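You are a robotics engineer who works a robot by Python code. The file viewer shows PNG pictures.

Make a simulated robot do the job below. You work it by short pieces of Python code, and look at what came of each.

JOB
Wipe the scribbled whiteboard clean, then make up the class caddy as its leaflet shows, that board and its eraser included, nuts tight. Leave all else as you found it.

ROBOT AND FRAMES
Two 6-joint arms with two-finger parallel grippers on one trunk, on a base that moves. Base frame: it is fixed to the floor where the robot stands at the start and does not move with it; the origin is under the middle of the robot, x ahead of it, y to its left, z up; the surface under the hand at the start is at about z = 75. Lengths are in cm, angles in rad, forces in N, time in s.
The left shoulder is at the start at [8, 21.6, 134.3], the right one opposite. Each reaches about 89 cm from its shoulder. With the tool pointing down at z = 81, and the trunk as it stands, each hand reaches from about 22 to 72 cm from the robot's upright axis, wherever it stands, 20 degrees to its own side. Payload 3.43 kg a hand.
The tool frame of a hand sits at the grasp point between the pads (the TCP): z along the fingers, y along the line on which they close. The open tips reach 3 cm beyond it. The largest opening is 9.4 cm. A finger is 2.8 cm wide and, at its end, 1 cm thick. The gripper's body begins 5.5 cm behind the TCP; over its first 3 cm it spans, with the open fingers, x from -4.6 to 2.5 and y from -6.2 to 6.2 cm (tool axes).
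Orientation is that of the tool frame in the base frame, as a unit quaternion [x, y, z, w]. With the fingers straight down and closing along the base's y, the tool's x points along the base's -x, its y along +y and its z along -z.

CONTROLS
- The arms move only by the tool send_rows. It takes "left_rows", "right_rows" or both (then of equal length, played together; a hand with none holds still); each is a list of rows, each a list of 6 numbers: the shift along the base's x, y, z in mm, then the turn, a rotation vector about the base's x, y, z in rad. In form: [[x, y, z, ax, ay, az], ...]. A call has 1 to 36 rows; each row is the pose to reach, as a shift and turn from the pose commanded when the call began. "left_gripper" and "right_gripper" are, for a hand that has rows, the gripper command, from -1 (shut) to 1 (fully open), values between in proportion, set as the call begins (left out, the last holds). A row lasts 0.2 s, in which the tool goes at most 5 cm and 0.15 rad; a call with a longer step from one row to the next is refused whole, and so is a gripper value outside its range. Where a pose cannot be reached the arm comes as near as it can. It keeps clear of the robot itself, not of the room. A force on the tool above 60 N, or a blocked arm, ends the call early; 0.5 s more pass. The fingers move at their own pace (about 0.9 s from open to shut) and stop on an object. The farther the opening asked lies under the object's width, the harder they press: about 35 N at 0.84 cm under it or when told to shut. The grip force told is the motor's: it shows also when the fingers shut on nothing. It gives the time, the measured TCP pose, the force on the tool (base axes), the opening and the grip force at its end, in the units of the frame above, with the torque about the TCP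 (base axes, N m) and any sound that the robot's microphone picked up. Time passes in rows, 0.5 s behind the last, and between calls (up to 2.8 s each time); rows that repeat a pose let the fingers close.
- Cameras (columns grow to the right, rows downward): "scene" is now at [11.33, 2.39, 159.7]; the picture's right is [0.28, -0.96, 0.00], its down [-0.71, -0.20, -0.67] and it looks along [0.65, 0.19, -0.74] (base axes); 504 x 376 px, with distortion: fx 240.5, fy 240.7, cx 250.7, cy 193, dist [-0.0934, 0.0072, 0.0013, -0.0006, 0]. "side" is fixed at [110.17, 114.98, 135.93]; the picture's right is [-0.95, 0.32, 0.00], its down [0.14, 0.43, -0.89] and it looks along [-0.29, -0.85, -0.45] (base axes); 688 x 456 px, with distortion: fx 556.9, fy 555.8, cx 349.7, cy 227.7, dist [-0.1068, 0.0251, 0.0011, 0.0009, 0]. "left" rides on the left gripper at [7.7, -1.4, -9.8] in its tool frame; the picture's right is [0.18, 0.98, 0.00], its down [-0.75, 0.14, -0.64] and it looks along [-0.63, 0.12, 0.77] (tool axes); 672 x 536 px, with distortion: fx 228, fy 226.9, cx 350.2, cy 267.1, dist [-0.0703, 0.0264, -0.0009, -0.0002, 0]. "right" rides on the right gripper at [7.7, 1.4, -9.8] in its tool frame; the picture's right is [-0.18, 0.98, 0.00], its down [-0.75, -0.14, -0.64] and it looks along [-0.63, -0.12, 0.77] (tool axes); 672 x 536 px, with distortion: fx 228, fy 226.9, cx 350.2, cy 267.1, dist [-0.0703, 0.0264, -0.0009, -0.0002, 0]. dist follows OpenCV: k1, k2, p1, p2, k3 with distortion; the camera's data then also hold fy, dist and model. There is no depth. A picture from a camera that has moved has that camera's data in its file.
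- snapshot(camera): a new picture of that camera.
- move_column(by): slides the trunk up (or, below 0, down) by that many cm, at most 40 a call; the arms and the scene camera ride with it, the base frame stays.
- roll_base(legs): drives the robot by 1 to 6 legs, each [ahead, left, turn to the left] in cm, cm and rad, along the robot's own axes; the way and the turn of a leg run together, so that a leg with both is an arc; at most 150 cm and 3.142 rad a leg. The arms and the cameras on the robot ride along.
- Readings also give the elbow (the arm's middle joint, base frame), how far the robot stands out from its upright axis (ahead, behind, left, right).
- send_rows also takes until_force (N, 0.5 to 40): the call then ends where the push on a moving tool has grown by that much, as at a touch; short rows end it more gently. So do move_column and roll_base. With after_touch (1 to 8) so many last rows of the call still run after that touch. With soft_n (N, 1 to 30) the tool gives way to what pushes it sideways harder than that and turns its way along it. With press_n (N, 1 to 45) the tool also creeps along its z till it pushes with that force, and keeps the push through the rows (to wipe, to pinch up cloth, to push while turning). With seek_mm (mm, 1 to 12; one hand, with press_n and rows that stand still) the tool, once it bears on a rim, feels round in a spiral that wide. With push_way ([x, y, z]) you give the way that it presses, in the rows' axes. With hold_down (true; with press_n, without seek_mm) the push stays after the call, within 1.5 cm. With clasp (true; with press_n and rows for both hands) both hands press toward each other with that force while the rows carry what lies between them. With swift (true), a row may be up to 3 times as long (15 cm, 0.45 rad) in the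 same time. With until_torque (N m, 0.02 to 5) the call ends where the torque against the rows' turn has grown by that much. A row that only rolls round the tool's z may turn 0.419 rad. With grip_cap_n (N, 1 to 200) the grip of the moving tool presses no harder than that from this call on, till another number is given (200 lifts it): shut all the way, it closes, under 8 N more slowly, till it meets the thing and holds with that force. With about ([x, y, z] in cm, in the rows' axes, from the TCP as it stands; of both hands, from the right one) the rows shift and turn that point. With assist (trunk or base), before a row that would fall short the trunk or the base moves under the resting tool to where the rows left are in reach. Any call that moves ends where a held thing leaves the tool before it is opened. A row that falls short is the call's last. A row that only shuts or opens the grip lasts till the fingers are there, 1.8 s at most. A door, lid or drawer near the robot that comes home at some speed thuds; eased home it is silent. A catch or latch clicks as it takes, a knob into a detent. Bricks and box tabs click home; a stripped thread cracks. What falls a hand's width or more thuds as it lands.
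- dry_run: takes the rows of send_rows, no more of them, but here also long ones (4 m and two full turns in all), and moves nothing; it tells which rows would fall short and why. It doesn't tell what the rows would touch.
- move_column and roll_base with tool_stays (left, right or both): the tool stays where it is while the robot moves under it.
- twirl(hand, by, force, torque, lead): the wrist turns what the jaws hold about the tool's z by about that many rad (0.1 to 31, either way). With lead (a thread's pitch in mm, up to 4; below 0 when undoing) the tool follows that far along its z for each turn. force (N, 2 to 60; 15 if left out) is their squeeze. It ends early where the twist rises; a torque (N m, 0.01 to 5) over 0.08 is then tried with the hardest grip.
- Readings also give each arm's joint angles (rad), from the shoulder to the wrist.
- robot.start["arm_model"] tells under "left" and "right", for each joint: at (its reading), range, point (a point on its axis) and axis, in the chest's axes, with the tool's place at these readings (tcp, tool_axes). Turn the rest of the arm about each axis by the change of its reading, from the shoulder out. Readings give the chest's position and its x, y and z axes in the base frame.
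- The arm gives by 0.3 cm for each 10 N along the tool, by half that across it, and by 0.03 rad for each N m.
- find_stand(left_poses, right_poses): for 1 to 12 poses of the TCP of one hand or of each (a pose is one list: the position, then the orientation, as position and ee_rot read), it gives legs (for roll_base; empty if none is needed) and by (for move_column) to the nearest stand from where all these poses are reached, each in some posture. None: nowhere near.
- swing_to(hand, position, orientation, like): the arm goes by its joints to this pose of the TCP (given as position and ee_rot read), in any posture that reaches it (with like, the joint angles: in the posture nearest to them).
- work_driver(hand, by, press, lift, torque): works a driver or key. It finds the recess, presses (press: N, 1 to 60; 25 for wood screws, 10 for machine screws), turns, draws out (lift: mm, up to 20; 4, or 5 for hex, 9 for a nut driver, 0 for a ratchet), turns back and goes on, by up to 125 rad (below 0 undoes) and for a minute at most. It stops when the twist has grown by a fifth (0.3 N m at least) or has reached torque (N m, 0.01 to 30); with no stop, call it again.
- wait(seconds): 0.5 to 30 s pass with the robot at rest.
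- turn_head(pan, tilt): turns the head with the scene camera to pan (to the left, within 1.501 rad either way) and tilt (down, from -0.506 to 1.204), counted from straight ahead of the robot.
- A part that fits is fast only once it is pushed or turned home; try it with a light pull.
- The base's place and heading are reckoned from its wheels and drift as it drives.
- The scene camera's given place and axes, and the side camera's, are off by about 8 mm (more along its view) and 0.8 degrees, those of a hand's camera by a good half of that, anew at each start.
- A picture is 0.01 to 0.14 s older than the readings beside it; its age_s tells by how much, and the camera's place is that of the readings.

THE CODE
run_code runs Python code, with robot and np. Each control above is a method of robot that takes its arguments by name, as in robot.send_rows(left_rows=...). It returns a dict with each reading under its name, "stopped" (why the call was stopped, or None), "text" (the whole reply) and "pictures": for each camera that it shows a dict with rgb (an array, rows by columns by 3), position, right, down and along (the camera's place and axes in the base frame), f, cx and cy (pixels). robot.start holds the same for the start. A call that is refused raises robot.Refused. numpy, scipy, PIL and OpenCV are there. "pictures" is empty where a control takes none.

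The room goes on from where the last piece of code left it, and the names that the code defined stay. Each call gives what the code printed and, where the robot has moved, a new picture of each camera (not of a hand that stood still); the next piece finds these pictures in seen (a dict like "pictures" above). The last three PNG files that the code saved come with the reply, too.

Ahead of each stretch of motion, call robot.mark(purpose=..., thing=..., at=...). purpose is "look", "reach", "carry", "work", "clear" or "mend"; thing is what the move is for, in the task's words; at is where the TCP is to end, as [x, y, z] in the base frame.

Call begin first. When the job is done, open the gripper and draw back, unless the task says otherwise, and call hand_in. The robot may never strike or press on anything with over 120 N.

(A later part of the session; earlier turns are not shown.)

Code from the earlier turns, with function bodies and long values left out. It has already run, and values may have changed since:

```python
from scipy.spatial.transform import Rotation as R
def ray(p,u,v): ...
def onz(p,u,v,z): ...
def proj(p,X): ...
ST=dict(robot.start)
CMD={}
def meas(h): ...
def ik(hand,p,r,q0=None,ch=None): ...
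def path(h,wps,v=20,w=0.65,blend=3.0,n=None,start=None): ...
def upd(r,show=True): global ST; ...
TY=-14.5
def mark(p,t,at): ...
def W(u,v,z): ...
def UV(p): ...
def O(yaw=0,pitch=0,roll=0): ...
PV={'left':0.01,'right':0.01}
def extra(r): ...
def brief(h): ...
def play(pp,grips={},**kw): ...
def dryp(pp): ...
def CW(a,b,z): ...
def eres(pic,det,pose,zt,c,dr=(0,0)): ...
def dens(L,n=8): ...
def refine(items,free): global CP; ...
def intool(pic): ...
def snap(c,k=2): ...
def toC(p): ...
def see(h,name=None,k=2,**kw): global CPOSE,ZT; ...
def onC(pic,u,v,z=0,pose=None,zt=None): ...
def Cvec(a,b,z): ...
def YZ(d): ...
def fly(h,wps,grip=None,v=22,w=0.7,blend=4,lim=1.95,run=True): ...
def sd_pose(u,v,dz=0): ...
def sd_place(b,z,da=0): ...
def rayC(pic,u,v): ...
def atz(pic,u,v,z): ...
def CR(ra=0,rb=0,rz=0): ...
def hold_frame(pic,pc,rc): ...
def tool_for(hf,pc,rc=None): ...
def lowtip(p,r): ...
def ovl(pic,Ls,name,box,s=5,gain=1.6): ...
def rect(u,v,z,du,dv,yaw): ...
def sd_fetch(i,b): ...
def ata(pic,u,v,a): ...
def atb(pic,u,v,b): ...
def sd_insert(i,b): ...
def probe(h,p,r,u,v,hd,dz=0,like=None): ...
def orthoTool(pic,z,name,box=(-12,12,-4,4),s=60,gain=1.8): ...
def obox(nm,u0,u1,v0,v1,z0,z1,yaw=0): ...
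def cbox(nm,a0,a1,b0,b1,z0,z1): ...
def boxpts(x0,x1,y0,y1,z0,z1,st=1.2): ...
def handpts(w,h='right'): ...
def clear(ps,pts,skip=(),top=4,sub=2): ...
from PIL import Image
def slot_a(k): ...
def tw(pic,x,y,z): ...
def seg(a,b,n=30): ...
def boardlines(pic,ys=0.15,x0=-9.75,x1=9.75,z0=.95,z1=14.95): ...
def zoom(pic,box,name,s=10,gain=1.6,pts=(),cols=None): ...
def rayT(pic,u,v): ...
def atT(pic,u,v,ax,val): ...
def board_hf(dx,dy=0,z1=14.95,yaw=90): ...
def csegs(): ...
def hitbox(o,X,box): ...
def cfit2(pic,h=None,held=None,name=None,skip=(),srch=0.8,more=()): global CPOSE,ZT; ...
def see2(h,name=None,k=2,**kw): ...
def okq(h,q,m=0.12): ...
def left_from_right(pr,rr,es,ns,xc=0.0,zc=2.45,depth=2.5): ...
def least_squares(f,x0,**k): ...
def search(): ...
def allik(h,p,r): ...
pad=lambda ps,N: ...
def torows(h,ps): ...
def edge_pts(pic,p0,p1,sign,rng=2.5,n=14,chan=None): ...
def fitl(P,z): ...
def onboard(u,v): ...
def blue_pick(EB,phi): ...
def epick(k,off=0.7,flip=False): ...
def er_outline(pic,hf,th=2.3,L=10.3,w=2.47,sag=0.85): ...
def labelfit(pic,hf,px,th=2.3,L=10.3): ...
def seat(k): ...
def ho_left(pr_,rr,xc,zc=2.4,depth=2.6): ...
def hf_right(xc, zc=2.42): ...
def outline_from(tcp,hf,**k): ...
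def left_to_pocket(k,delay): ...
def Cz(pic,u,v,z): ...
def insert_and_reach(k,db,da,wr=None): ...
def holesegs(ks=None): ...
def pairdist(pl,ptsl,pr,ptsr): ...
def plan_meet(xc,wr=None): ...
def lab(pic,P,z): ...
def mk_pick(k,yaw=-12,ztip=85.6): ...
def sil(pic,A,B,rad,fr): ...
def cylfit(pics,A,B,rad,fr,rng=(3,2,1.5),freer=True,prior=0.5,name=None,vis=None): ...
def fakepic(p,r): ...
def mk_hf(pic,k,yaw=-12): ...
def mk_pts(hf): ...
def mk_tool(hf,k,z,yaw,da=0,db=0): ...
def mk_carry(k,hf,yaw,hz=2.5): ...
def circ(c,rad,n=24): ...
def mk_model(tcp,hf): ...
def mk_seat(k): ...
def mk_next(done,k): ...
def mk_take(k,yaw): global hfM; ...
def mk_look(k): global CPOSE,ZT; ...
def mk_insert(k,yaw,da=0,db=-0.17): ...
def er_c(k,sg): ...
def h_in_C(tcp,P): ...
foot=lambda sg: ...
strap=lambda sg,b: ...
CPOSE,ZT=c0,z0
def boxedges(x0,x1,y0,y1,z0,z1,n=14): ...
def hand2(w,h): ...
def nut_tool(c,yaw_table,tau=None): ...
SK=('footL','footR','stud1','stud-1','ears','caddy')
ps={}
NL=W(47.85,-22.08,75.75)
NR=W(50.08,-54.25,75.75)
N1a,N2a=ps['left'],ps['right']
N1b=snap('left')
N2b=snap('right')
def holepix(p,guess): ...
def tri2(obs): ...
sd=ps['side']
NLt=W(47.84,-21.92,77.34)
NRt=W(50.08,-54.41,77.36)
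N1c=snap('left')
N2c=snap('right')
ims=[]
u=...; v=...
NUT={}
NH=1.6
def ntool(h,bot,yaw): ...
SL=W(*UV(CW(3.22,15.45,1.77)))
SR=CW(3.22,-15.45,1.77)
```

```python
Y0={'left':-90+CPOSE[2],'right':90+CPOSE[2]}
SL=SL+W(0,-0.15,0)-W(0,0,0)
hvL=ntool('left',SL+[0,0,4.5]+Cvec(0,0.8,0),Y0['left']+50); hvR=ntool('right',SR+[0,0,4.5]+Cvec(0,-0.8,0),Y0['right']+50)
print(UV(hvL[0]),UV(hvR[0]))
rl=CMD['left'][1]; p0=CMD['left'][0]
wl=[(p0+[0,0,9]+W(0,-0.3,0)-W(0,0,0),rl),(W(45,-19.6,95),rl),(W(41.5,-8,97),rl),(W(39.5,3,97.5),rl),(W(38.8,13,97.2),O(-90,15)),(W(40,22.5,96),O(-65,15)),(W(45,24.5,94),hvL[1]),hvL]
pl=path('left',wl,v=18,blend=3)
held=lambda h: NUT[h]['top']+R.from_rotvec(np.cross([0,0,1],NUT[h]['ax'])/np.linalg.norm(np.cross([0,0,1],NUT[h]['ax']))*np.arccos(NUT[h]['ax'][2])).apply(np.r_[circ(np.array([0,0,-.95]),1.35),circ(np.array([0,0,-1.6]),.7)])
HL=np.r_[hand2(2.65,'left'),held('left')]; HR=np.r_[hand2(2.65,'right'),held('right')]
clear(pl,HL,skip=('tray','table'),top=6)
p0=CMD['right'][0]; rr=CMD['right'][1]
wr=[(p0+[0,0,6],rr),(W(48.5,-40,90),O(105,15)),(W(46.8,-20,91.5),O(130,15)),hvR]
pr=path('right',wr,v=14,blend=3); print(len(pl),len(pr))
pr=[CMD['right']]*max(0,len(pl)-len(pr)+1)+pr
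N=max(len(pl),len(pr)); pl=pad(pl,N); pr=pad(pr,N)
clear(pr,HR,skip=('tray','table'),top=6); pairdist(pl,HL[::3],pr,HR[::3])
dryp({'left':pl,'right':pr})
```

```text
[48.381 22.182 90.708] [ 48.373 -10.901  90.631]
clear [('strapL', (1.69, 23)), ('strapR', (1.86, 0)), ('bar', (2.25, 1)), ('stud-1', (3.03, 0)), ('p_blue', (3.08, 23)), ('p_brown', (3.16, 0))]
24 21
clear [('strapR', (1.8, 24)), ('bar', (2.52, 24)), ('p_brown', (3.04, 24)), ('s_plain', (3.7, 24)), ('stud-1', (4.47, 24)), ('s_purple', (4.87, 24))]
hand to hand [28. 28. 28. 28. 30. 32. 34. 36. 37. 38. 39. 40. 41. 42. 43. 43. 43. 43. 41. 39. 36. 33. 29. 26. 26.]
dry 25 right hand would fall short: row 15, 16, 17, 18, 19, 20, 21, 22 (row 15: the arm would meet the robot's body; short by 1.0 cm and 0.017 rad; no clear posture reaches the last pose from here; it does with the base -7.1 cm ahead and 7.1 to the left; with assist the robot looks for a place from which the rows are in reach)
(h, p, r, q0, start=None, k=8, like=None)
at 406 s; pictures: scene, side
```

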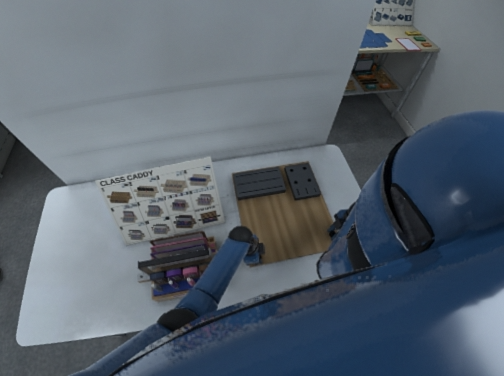

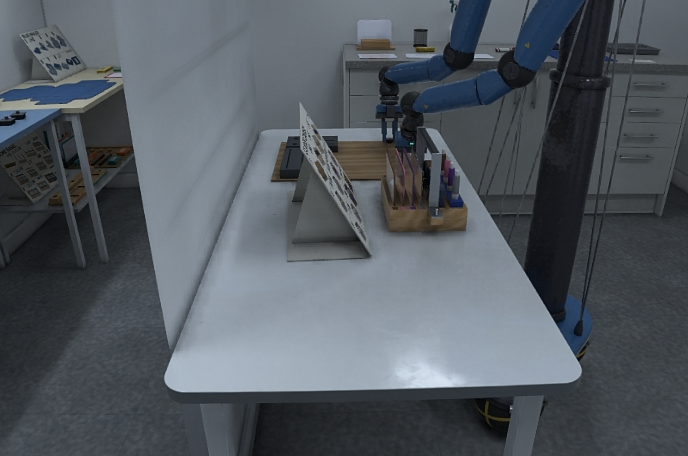

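```python
qs={'left':np.array(ST['left_joint angles']),'right':np.array(ST['right_joint angles'])}
P_={}
for h,S in(('left',SL),('right',SR)):
    P_[h]=[]
    for dz in(4.5,0,-1.5):
        q=qs[h]
        for dy in(-55,-25,0,25,55):
            p,r_=ntool(h,S+[0,0,dz],Y0[h]+dy); q,e=ik(h,p,r_,q)
            t=robot.dry_run(**{h+'_rows':torows(h,[(p,r_)])})['text'] if dz!=0 else ''
            print(h,dz,dy,q.round(2),round(e,2),t[:110])
            if dy in(-55,0,55) and dz!=0: P_[h].append([float(x) for x in np.r_[p,r_.as_quat()]])
print(robot.find_stand(left_poses=P_['left'],right_poses=P_['right']))
```

```text
left 4.5 -55 [ 0.04  0.17  0.    1.51  0.07 -1.94 -2.86] 0.0 every row is in reach
left 4.5 -25 [ 0.1   0.13  0.    1.57  0.18 -1.89 -2.38] 0.0 every row is in reach
left 4.5 0 [ 0.14  0.08  0.    1.64  0.24 -1.82 -1.97] 0.0 every row is in reach
left 4.5 25 [ 0.16  0.01  0.    1.72  0.27 -1.73 -1.56] 0.0 every row is in reach
left 4.5 55 [ 0.14 -0.07  0.    1.8   0.23 -1.6  -1.03] 0.0 every row is in reach
left 0 -55 [ 0.04  0.18  0.    1.36  0.07 -1.8  -2.87] 0.0 
left 0 -25 [ 0.1   0.14  0.    1.42  0.18 -1.75 -2.4 ] 0.0 
left 0 0 [ 0.14  0.08  0.    1.49  0.24 -1.68 -2.01] 0.0 
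left 0 25 [ 0.16  0.01  0.    1.57  0.26 -1.59 -1.6 ] 0.0 
left 0 55 [ 0.14 -0.07  0.    1.66  0.23 -1.46 -1.07] 0.0 
left -1.5 -55 [ 0.04  0.19  0.    1.3   0.07 -1.75 -2.87] 0.0 every row is in reach
left -1.5 -25 [ 0.1   0.15  0.    1.36  0.17 -1.7  -2.41] 0.0 every row is in reach
left -1.5 0 [ 0.14  0.09  0.    1.43  0.24 -1.64 -2.02] 0.0 every row is in reach
left -1.5 25 [ 0.16  0.02  0.    1.52  0.26 -1.54 -1.61] 0.0 every row is in reach
left -1.5 55 [ 0.14 -0.06  0.    1.61  0.23 -1.41 -1.08] 0.0 every row is in reach
right 4.5 -55 [-0.51 -0.31  0.    2.01 -0.05 -1.45  0.2 ] 0.0 right hand would fall short: row 1 (row 1: the arm would meet the robot's body; short by 31.6 cm and 0.681 rad
right 4.5 -25 [-0.38 -0.3   0.    2.01  0.11 -1.47 -0.44] 0.0 right hand would fall short: row 1 (row 1: the arm would meet the robot's body; short by 29.9 cm and 0.297 rad
right 4.5 0 [-0.31 -0.25  0.    1.97  0.21 -1.56 -0.94] 0.0 right hand would fall short: row 1 (row 1: the arm would meet the robot's body; short by 27.8 cm and 0.017 rad
right 4.5 25 [-0.28 -0.19  0.    1.91  0.26 -1.68 -1.39] 0.0 right hand would fall short: row 1 (row 1: the arm would meet the other arm; short by 15.0 cm and 0.14 rad; no
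right 4.5 55 [-0.29 -0.11  0.    1.83  0.25 -1.82 -1.89] 0.0 right hand would fall short: row 1 (row 1: the arm would meet the other arm; short by 15.3 cm and 0.314 rad; n
right 0 -55 [-0.51 -0.3   0.    1.87 -0.05 -1.31  0.21] 0.0 
right 0 -25 [-0.38 -0.29  0.    1.86  0.11 -1.33 -0.46] 0.0 
right 0 0 [-0.31 -0.25  0.    1.82  0.22 -1.43 -0.97] 0.0 
right 0 25 [-0.28 -0.18  0.    1.77  0.26 -1.55 -1.43] 0.0 
right 0 55 [-0.29 -0.1   0.    1.69  0.25 -1.68 -1.92] 0.0 
right -1.5 -55 [-0.51 -0.3   0.    1.82 -0.05 -1.26  0.21] 0.0 right hand would fall short: row 1 (row 1: the arm would meet the robot's body; short by 30.2 cm and 0.663 rad
right -1.5 -25 [-0.38 -0.29  0.    1.81  0.12 -1.28 -0.46] 0.0 right hand would fall short: row 1 (row 1: the arm would meet the robot's body; short by 28.2 cm and 0.297 rad
right -1.5 0 [-0.31 -0.24  0.    1.77  0.22 -1.38 -0.98] 0.0 right hand would fall short: row 1 (row 1: the arm would meet the robot's body; short by 24.5 cm and 0.017 rad
right -1.5 25 [-0.28 -0.18  0.    1.72  0.26 -1.5  -1.44] 0.0 right hand would fall short: row 1 (row 1: the arm would meet the other arm; short by 13.4 cm and 0.122 rad; n
right -1.5 55 [-0.29 -0.1   0.    1.64  0.24 -1.63 -1.93] 0.0 right hand would fall short: row 1 (row 1: the arm would meet the other arm; short by 14.0 cm and 0.279 rad; n
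{'stopped': None, 'text': 'legs: [[7.5, 30.0, 0.0], [0.0, 0.0, -0.262]]\nby: 0.0', 'legs': [[7.5, 30.0, 0.0], [0.0, 0.0, -0.262]], 'by': 0.0, 'pictures': {}}
at 406 s; pictures: scene, side
```

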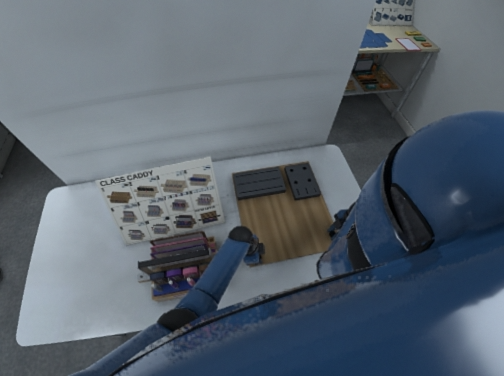

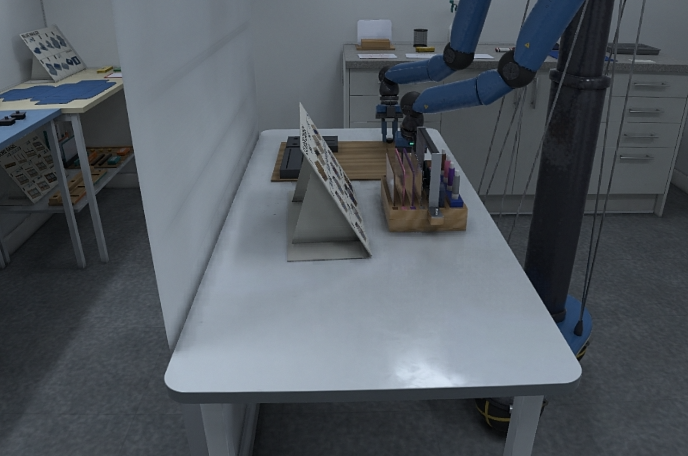

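```python
B0=np.array(ST['robot x, y, heading'],float)
def legto(leg):
    a,l,t=leg
    if abs(t)<1e-6: d=np.array([a,l])
    else: d=np.array([np.sin(t)*a-(1-np.cos(t))*l,(1-np.cos(t))*a+np.sin(t)*l])/t
    c,s=np.cos(B0[2]),np.sin(B0[2]); return np.r_[B0[:2]+[c*d[0]-s*d[1],s*d[0]+c*d[1]],B0[2]+t]
def emu(pose,B1):
    "pose as seen from stand B1, moved to the present stand"
    Rz=R.from_euler('z',B0[2]-B1[2]); return Rz.apply(pose[0]-np.r_[B1[:2],0])+np.r_[B0[:2],0],Rz*pose[1]
for leg in([-7,8,0],[-5,12,0],[-3,15,-0.15],[-3,18,-0.26],[-6,12,-0.15],[-5,18,-0.28]):
    B1=legto(leg); print('leg',leg,'-> uv',UV(np.r_[B1[:2],0]).round(1),round(np.degrees(B1[2])-TY,1))
    seq={}
    for h,S in(('left',SL),('right',SR)):
        seq[h]=[emu(ntool(h,S+[0,0,dz],Y0[h]+dy),B1) for dz,dy in((4.5,50),(0,55),(0,25),(0,0),(0,-25),(0,-55),(-1.5,-55),(-1.5,0),(-1.5,55))]
        q=qs[h]; Q=[]
        for p,r_ in seq[h]: q,e=ik(h,p,r_,q); Q.append(q)
        print('  ',h,np.min(Q,0).round(2),np.max(Q,0).round(2))
    upL=[(CMD['left'][0]+[0,0,16],CMD['left'][1]),(W(39.5,3,97.5),CMD['left'][1])]; upR=[(CMD['right'][0]+[0,0,6],CMD['right'][1]),(CMD['right'][0]+[0,0,10],CMD['right'][1])]
    t=robot.dry_run(left_rows=torows('left',upL+[seq['left'][0]]+seq['left']),right_rows=torows('right',upR+[upR[1]]+seq['right']))['text']; print('  ',t[:300])
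```

```text
leg [-7, 8, 0] -> uv [ 3.3 -5.9  0. ] 16.3
   left [-0.13  0.12  0.    0.93  0.11 -1.67 -2.72] [-0.05  0.44  0.    1.57  0.26 -1.34 -0.85]
   right [-0.14 -0.19  0.    1.46  0.04 -1.85 -2.19] [ 0.    0.06  0.    1.77  0.26 -1.28 -0.17]
   every row is in reach
leg [-5, 12, 0] -> uv [ 4.1 -1.5  0. ] 16.3
   left [-0.22  0.08  0.    1.01  0.13 -1.69 -2.63] [-0.15  0.4   0.    1.62  0.26 -1.33 -0.74]
   right [ 0.   -0.25  0.    1.52  0.08 -1.88 -2.3 ] [ 0.13  0.01  0.    1.82  0.26 -1.28 -0.32]
   every row is in reach
leg [-3, 15, -0.15] -> uv [6.2 2.4 0. ] 7.7
   left [-0.14 -0.07  0.    1.28  0.15 -1.75 -2.54] [-0.07  0.21  0.    1.8   0.26 -1.33 -0.65]
   right [-0.06 -0.24  0.    1.51  0.1  -1.89 -2.36] [ 0.05  0.02  0.    1.82  0.26 -1.29 -0.4 ]
   every row is in reach
leg [-3, 18, -0.26] -> uv [6.5 5.7 0. ] 1.4
   left [-0.11 -0.15  0.    1.38  0.14 -1.77 -2.48] [-0.03  0.13  0.    1.87  0.26 -1.32 -0.56]
   right [-0.08 -0.2   0.    1.45  0.12 -1.9  -2.42] [ 0.01  0.07  0.    1.78  0.26 -1.3  -0.49]
   every row is in reach
leg [-6, 12, -0.15] -> uv [ 3.9 -1.1  0. ] 7.7
   left [-0.06 -0.01  0.    1.17  0.13 -1.74 -2.63] [ 0.01  0.29  0.    1.72  0.26 -1.34 -0.75]
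   right [-0.16 -0.16  0.    1.41  0.08 -1.86 -2.28] [-0.05  0.11  0.    1.74  0.26 -1.29 -0.3 ]
   every row is in reach
leg [-5, 18, -0.28] -> uv [4.7 5.4 0. ] 0.3
   left [-0.07 -0.11  0.    1.33  0.14 -1.76 -2.49] [ 0.    0.17  0.    1.83  0.26 -1.32 -0.58]
   right [-0.11 -0.13  0.    1.37  0.12 -1.88 -2.42] [-0.02  0.14  0.    1.72  0.26 -1.31 -0.49]
   every row is in reach
at 406 s; pictures: scene, side
```

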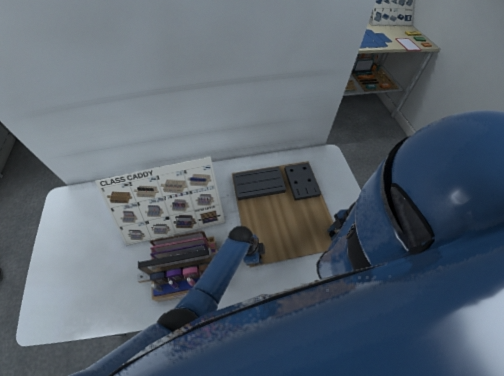

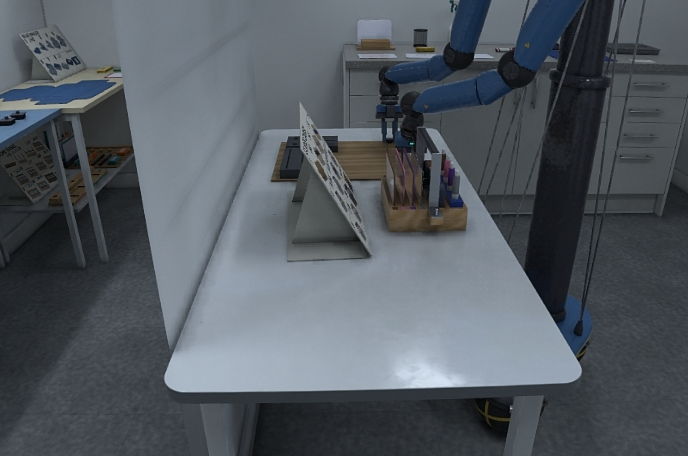

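```python
rl=CMD['left'][1]; p0=CMD['left'][0]; dv=lambda u,v,z: W(u,v,z)-W(0,0,0)
pl=path('left',[(p0+dv(0,-0.2,8),rl),(W(47.6,-20.5,96.3),rl)],v=16,blend=2)
rr=CMD['right'][1]; p0=CMD['right'][0]
pr=path('right',[(p0+dv(0,0,4),rr),(W(52,-46,89),O(100,15))],v=14,blend=2)
N=max(len(pl),len(pr)); pl=pad(pl,N); pr=pad(pr,N)
clear(pl,HL,skip=('tray','table')); clear(pr,HR,skip=('tray','table'))
B1=legto([-6,11,0]); d=np.r_[B1[:2]-B0[:2],0]; print(UV(d))
clear([(pl[-1][0]+d*s,pl[-1][1]) for s in np.linspace(0,1,8)],HL); clear([(pr[-1][0]+d*s,pr[-1][1]) for s in np.linspace(0,1,8)],HR)
if dryp({'left':pl,'right':pr}):
    mark('carry','thumb nuts',hvL[0])
    r=play({'left':pl,'right':pr})
    a=snap('left'); b=snap('right')
    print(holepix(a,a['tcp'][0]+a['tcp'][1].apply(NUT['left']['top'])),holepix(b,b['tcp'][0]+b['tcp'][1].apply(NUT['right']['top'])))
```

```text
clear [('strapR', (1.85, 0)), ('bar', (2.23, 2)), ('stud-1', (2.81, 0)), ('p_brown', (3.11, 0))]
clear [('block', (15.71, 0)), ('brack', (21.35, 7)), ('ears', (32.71, 7)), ('footR', (32.86, 7))]
[-8.851  8.869  0.   ]
clear [('strapR', (6.83, 2)), ('bar', (6.99, 3)), ('k_brown', (8.41, 7)), ('p_brown', (9.85, 7))]
clear [('tray', (9.79, 0)), ('table', (10.54, 0)), ('block', (16.7, 0)), ('brack', (21.35, 0))]
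dry 8 every row is in reach
left t 408.4 uvz [ 47.63 -20.6   96.26] F [-0.3  0.3  0.5] T [0.02 0.01 0.02] w 2.62 g 34.7 q [-0.93  0.23  0.    1.61  0.24 -1.72 -1.04] chest z 145.51 stop None
right t 408.4 uvz [ 51.96 -46.05  88.95] F [-0.  -0.2 -0.5] T [ 0.02  0.01 -0.01] w 2.67 g 35.4 q [ 0.94 -0.04  0.    1.72  0.18 -1.87 -2.37] chest z 145.51 stop None
(np.float64(351.1616472735569), np.float64(242.4891626739676)) (np.float64(361.9443526170799), np.float64(239.85096418732783))
at 408 s; pictures: scene, right, left, side
```

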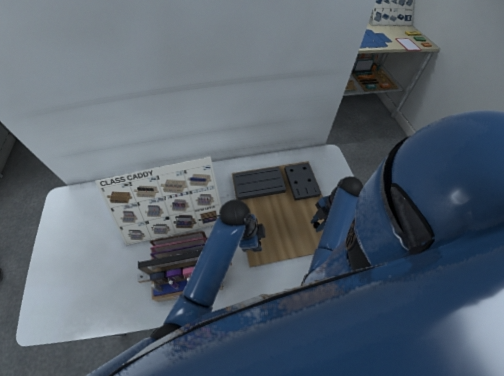

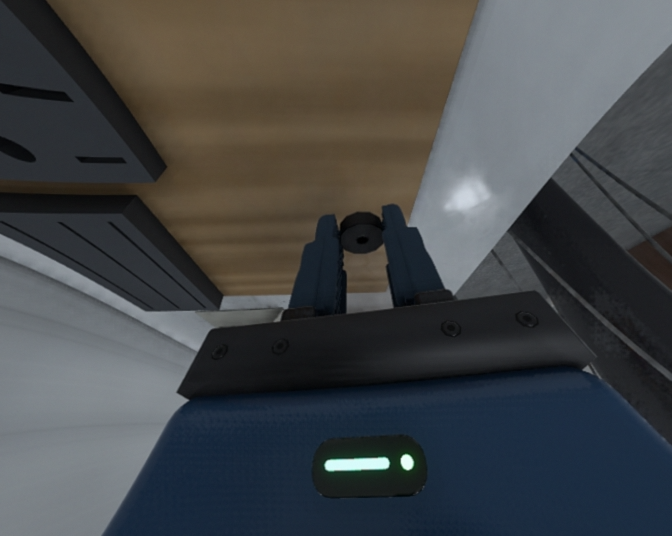

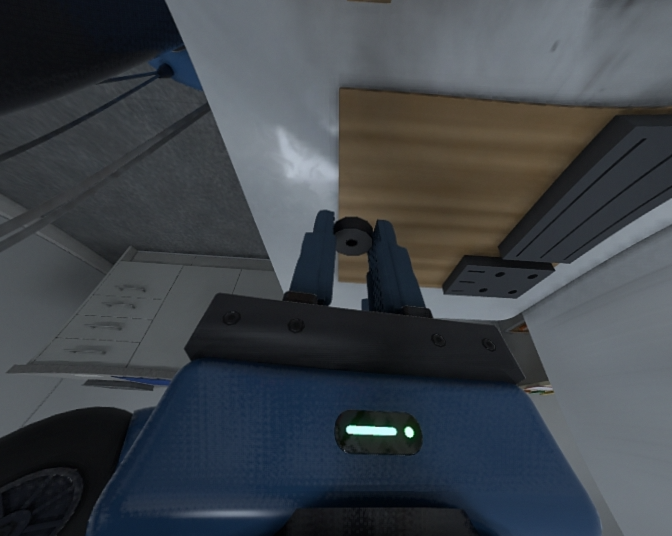

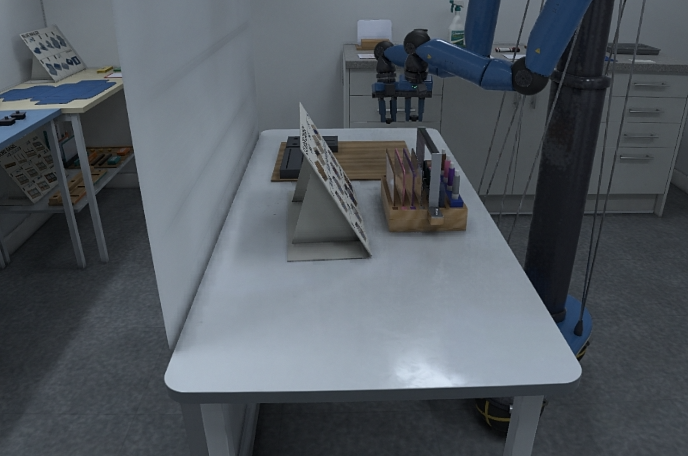

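```python
preL,preR=a,b; preS=snap('scene')
r=upd(robot.roll_base(legs=[[-6,11,0]]),False); extra(r)
for h in('left','right'):
    CMD[h]=meas(h); PV[h]=0.011; brief(h)
print(ST['robot x, y, heading'])
postL=snap('left'); postR=snap('right'); postS=snap('scene')
Image.fromarray(np.vstack([np.hstack([preL['rgb'],preR['rgb']]),np.hstack([postL['rgb'],postR['rgb']])])).save('a.png')
```

```text
left t 410.4 uvz [ 38.86 -11.66  96.36] F [-0.3 -1.   0.3] T [ 0.01  0.01 -0.03] w 2.62 g 34.8 q [-0.93  0.23  0.    1.61  0.24 -1.72 -1.04] chest z 145.55 stop None
right t 410.4 uvz [ 43.18 -37.23  89.  ] F [-0.3  1.   0.1] T [-0.01 -0.02 -0.01] w 2.67 g 35.1 q [ 0.94 -0.04  0.    1.72  0.18 -1.87 -2.37] chest z 145.55 stop None
[2.74, -3.78, 0.026]
at 410 s; pictures: scene, right, left, side, a.png
```

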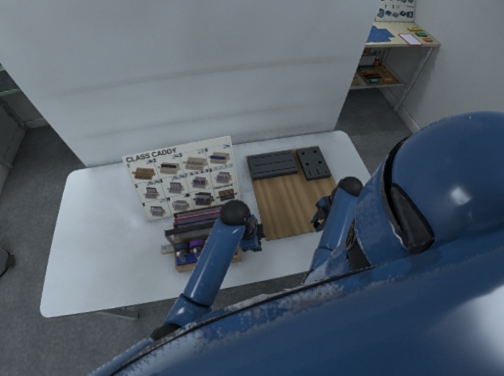

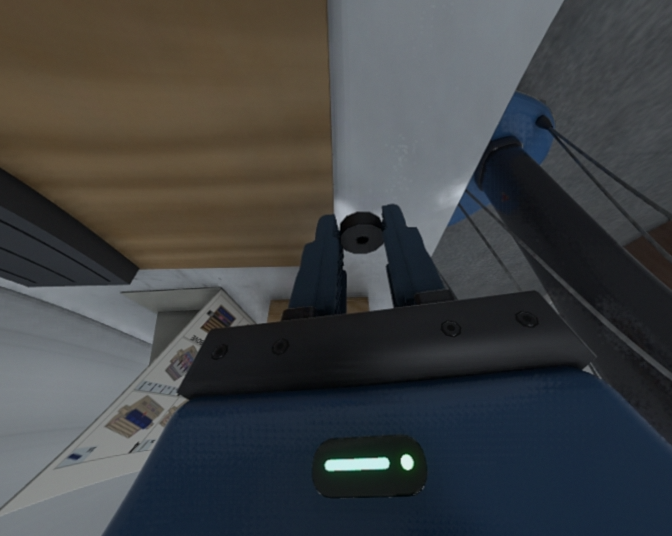

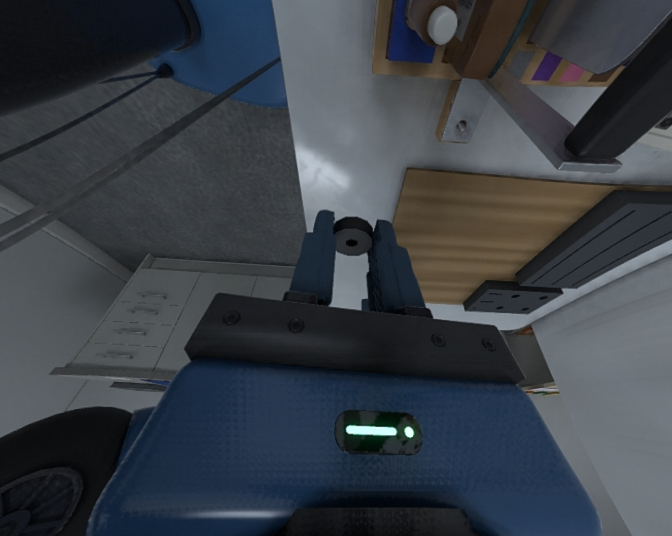

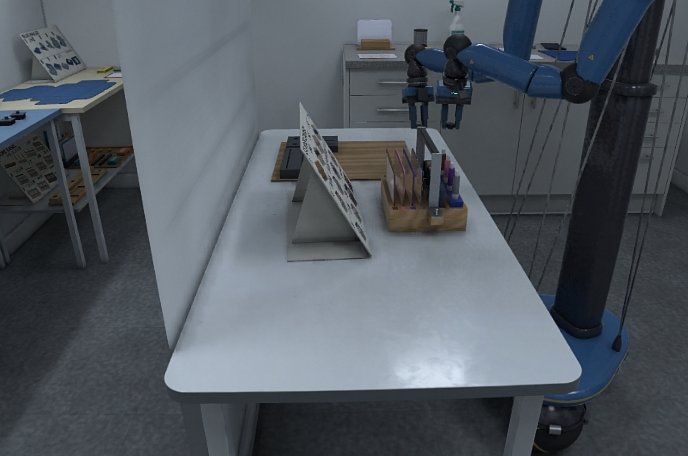

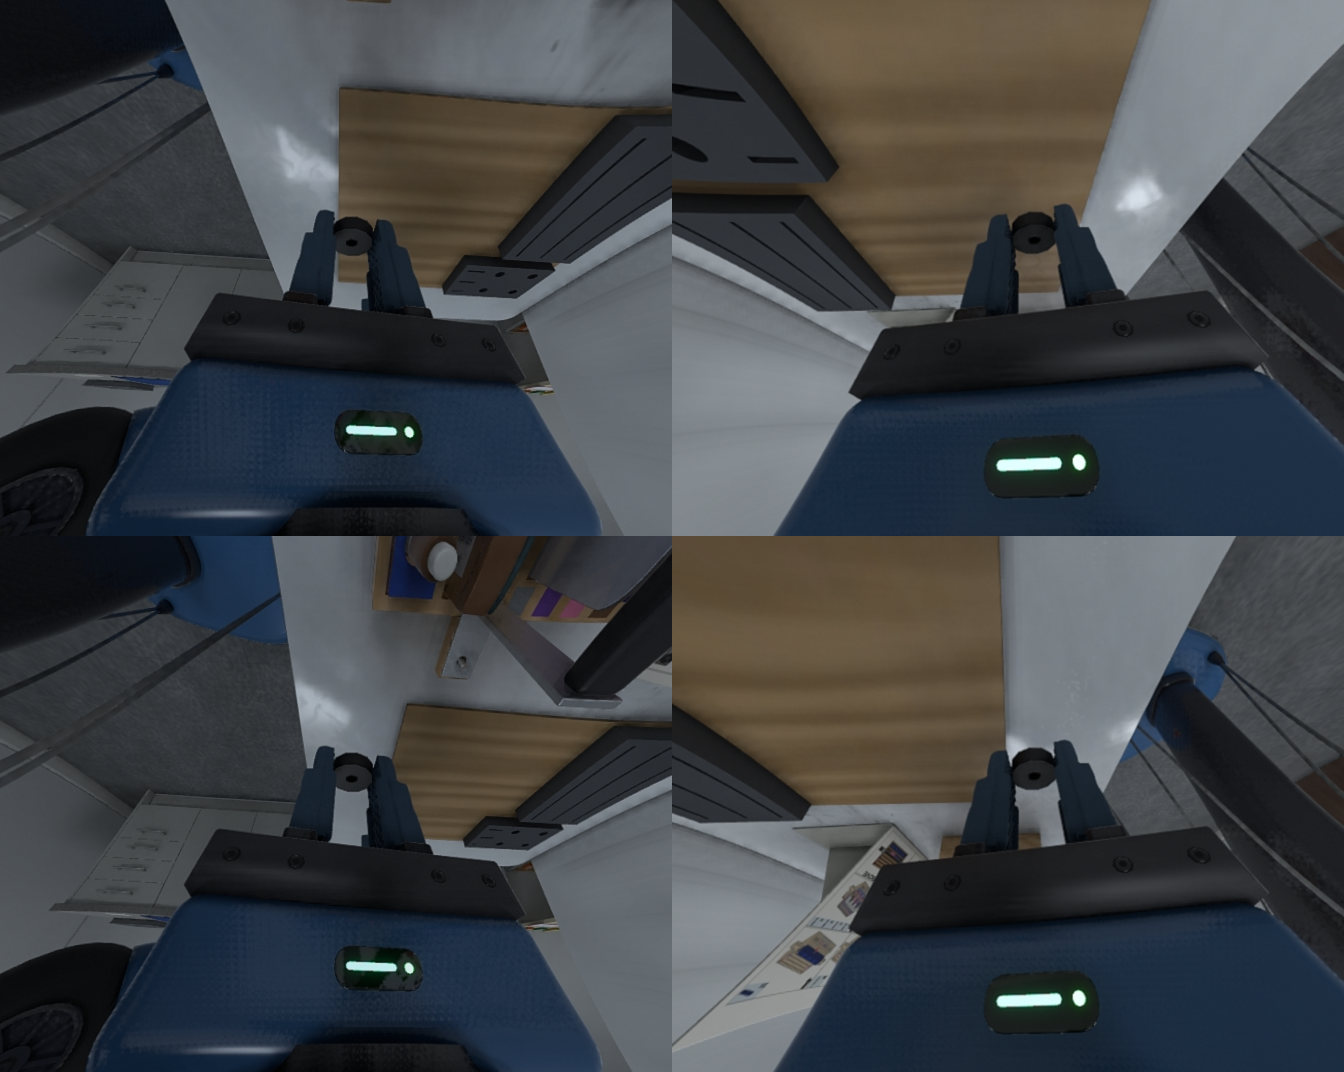

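```python
print(UV(onz(preL,340.2,88,75.75)).round(2),UV(onz(postL,407.3,168,75.75)).round(2))
print(UV(onz(preL,338.5,281,75.75)).round(2))
foot=[CW(a_,b_,0.28) for a_ in(2.0,4.45) for b_ in(-11.55,-17.2)]
zoom(postL,(425,70,505,150),'a.png',s=12,gain=1.8,pts=[circ(SR,.3,12),circ(SR-[0,0,1.49],.3,12),foot])
```

```text
[ 45.52 -18.13  75.75] [ 45.53 -18.11  75.75]
[ 44.11 -56.25  75.75]
at 410 s; pictures: a.png
```

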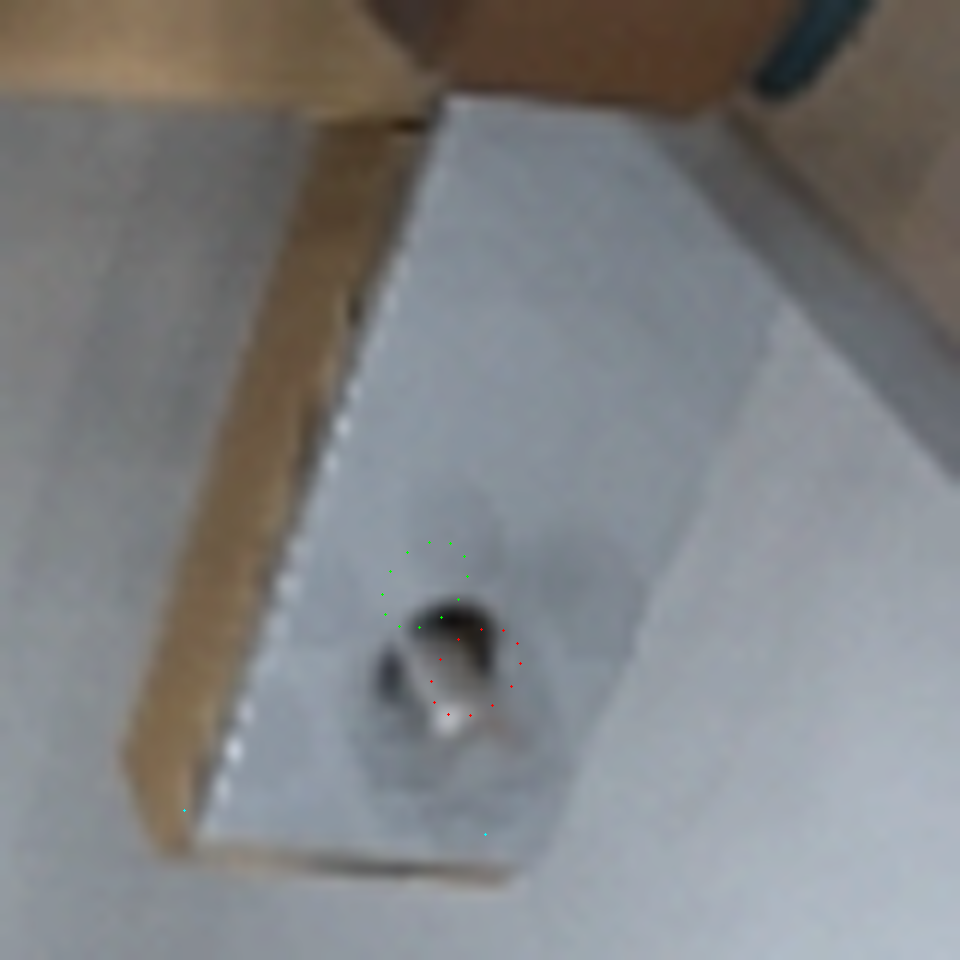

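```python
SR=SR+Cvec(0,-0.25,0)
hvL=ntool('left',SL+[0,0,4.0]+Cvec(0,0.6,0),Y0['left']+50); hvR=ntool('right',SR+[0,0,4.0]+Cvec(0,-0.6,0),Y0['right']+50)
rl=CMD['left'][1]
wl=[(W(39,3,97),O(-95,15)),(W(38.8,13,96.8),O(-85,15)),(W(40.5,22.5,95.5),O(-62,15)),(W(45.5,24,93),hvL[1]),hvL]
pl=path('left',wl,v=18,blend=3)
wr=[(W(46.5,-21,91.3),O(126,15)),(hvR[0]+Cvec(0,-2.5,0.8),hvR[1]),hvR]
pr=path('right',wr,v=13,blend=2.5); print(len(pl),len(pr))
pr=[CMD['right']]*max(0,len(pl)-len(pr))+pr
N=max(len(pl),len(pr)); pl=pad(pl,N); pr=pad(pr,N)
c1=clear(pl,HL,skip=('tray','table'),top=5); c2=clear(pr,HR,skip=('tray','table'),top=5); c3=pairdist(pl,HL[::3],pr,HR[::3])
if dryp({'left':pl,'right':pr}) and min(c1,c2)>1.2 and c3>5:
    mark('carry','thumb nuts',hvL[0])
    r=play({'left':pl,'right':pr})
    S1L=snap('left'); S1R=snap('right')
    ims=[]
    for p,S in((S1L,SL),(S1R,SR)):
        u,v=proj(p,S-[0,0,.7])[0]; u=int(u);v=int(v); print(u,v)
        ims.append(zoom(p,(u-35,v-30,u+35,v+30),None,s=11,gain=1.8,pts=[circ(S,.3,12),circ(S-[0,0,1.49],.3,12)]))
    Image.fromarray(np.hstack(ims)).save('a.png')
```

```text
16 13
clear [('strapL', (1.49, 15)), ('bar', (2.23, 15)), ('p_blue', (2.62, 15)), ('k_grey', (3.4, 8)), ('k_brown', (3.56, 2))]
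clear [('strapR', (1.85, 15)), ('bar', (2.39, 15)), ('p_brown', (2.81, 15)), ('s_plain', (3.71, 15)), ('stud-1', (3.97, 15))]
hand to hand [21. 24. 28. 31. 33. 34. 35. 36. 37. 37. 37. 35. 33. 29. 26. 25.]
dry 16 every row is in reach
left t 414.0 uvz [48.4  21.86 90.16] F [ 0.8  0.  -0.1] T [-0.02 -0.04  0.  ] w 2.62 g 35.2 q [-0.14  0.11  0.    1.58  0.2  -1.52 -0.86] chest z 145.46 stop None
right t 414.0 uvz [ 48.44 -11.2   90.19] F [-0.   0.4 -0.4] T [-0.    0.04  0.03] w 2.67 g 35.2 q [ 0.09  0.    0.    1.7   0.22 -1.86 -2.17] chest z 145.46 stop None
348 185
348 184
at 414 s; pictures: scene, right, left, side, a.png
```

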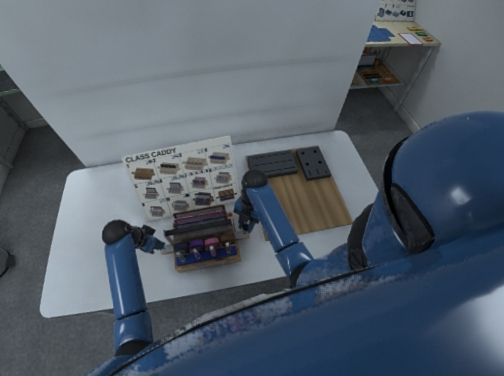

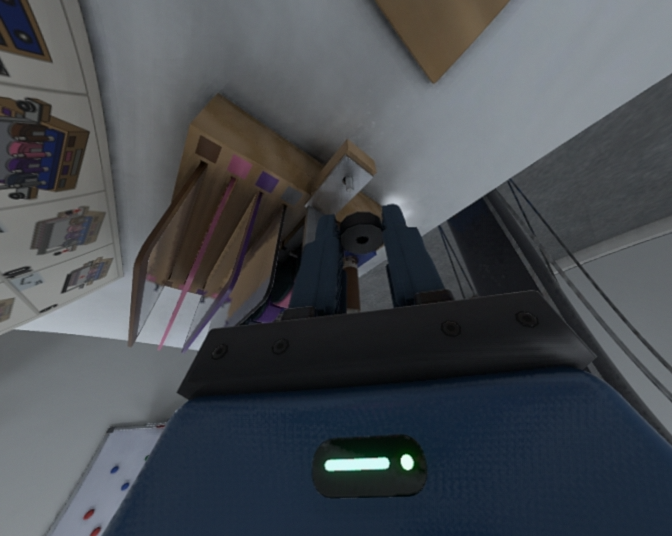

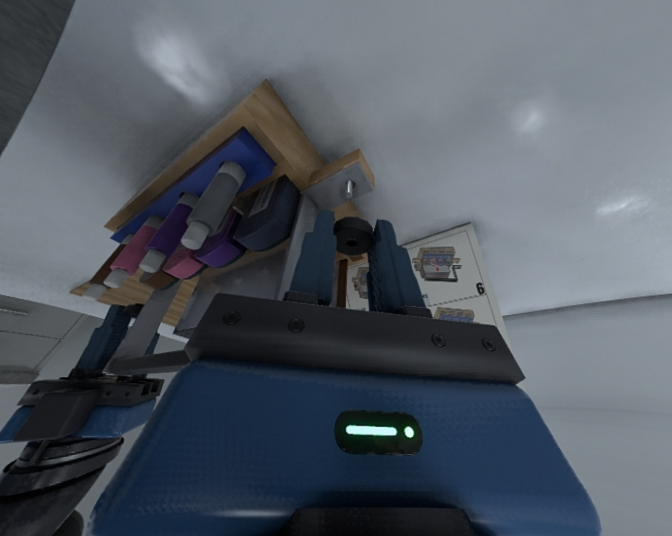

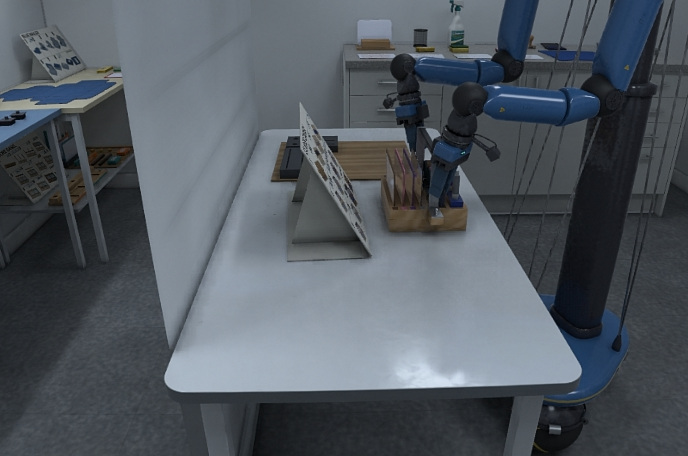

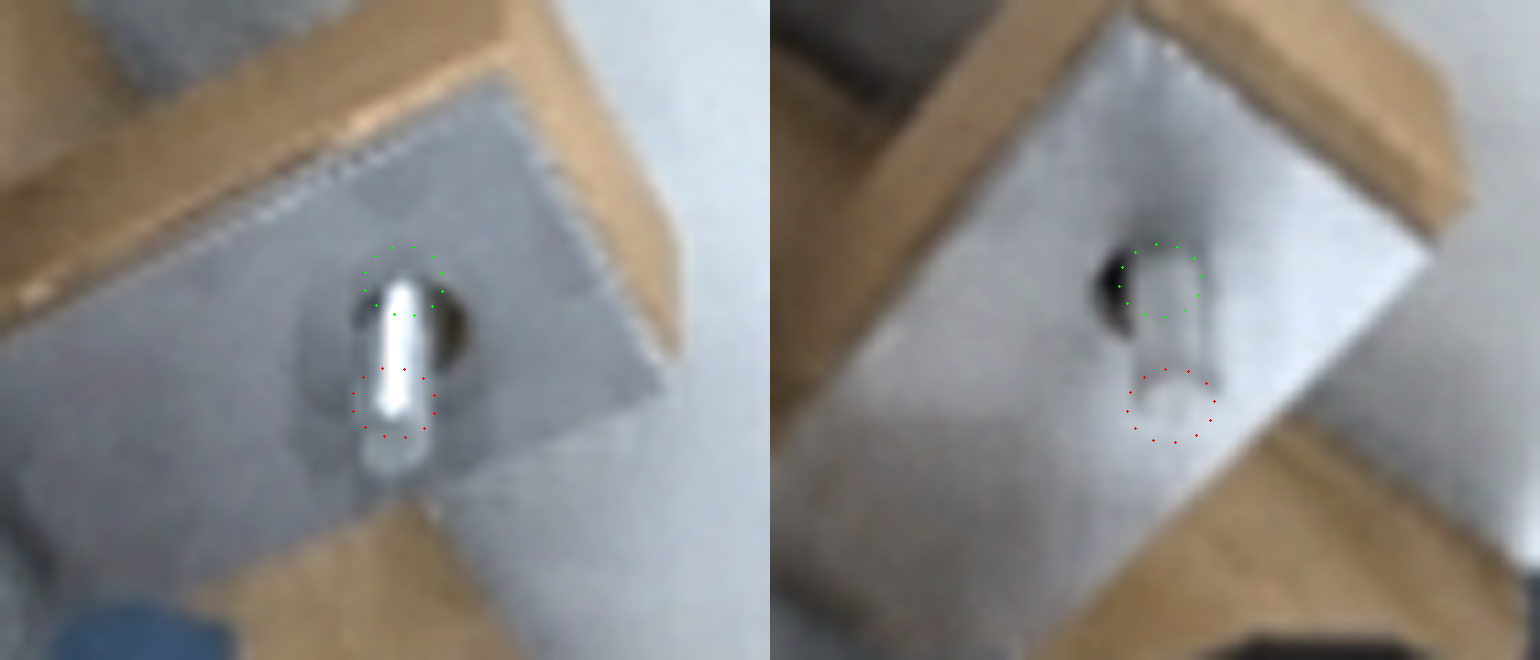

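```python
pxL1=(348.3,195.1); pxR1=(349.4,190.6)
for p,px in((S1L,pxL1),(S1R,pxR1)):
    print([UV(onz(p,*px,z)).round(2) for z in(82.5,82.72,82.9)])
SL1=onz(S1L,*pxL1,82.72); SR1=onz(S1R,*pxR1,82.72); print(np.linalg.norm(SL1-SR1))
tl=ntool('left',SL1+[0,0,1.3],Y0['left']+53); tr_=ntool('right',SR1+[0,0,1.3],Y0['right']+53)
pl=path('left',[tl],v=5); pr=path('right',[tr_],v=5); N=max(len(pl),len(pr)); pl=pad(pl,N); pr=pad(pr,N)
clear(pl,HL); clear(pr,HR)
r=play({'left':pl,'right':pr},until_force=4)
S2L=snap('left'); S2R=snap('right')
ims=[]
for p,S in((S2L,SL1),(S2R,SR1)):
    u,v=proj(p,S-[0,0,.3])[0]; u=int(u);v=int(v); print(u-35,v-30)
    ims.append(zoom(p,(u-35,v-30,u+35,v+30),None,s=11,gain=1.8,pts=[circ(S,.25,12),circ(S-[0,0,1.49],.3,12)]))
Image.fromarray(np.hstack(ims)).save('a.png')
```

```text
[array([49.23, 20.7 , 82.5 ]), array([49.09, 20.79, 82.72]), array([48.98, 20.87, 82.9 ])]
[array([47.83, -9.89, 82.5 ]), array([ 47.94, -10.01,  82.72]), array([ 48.02, -10.1 ,  82.9 ])]
30.820971647220208
clear [('strapL', (0.53, 4)), ('bar', (0.93, 4)), ('stud1', (1.27, 4)), ('p_blue', (1.53, 4))]
clear [('strapR', (1.08, 4)), ('stud-1', (1.27, 4)), ('bar', (1.48, 4)), ('p_brown', (1.86, 4))]
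left t 415.7 uvz [48.67 21.01 87.4 ] F [ 0.1 -0.3 -0.7] T [-0.01  0.01 -0.02] w 2.62 g 35.6 q [-0.17  0.11  0.    1.49  0.19 -1.43 -0.8 ] chest z 145.46 stop None
right t 415.7 uvz [ 48.57 -10.2   87.51] F [-0.5  0.5 -0.5] T [-0.04 -0.01  0.  ] w 2.67 g 35.2 q [ 0.06  0.02  0.    1.6   0.21 -1.79 -2.22] chest z 145.46 stop None
318 179
323 174
at 416 s; pictures: scene, right, left, side, a.png
```

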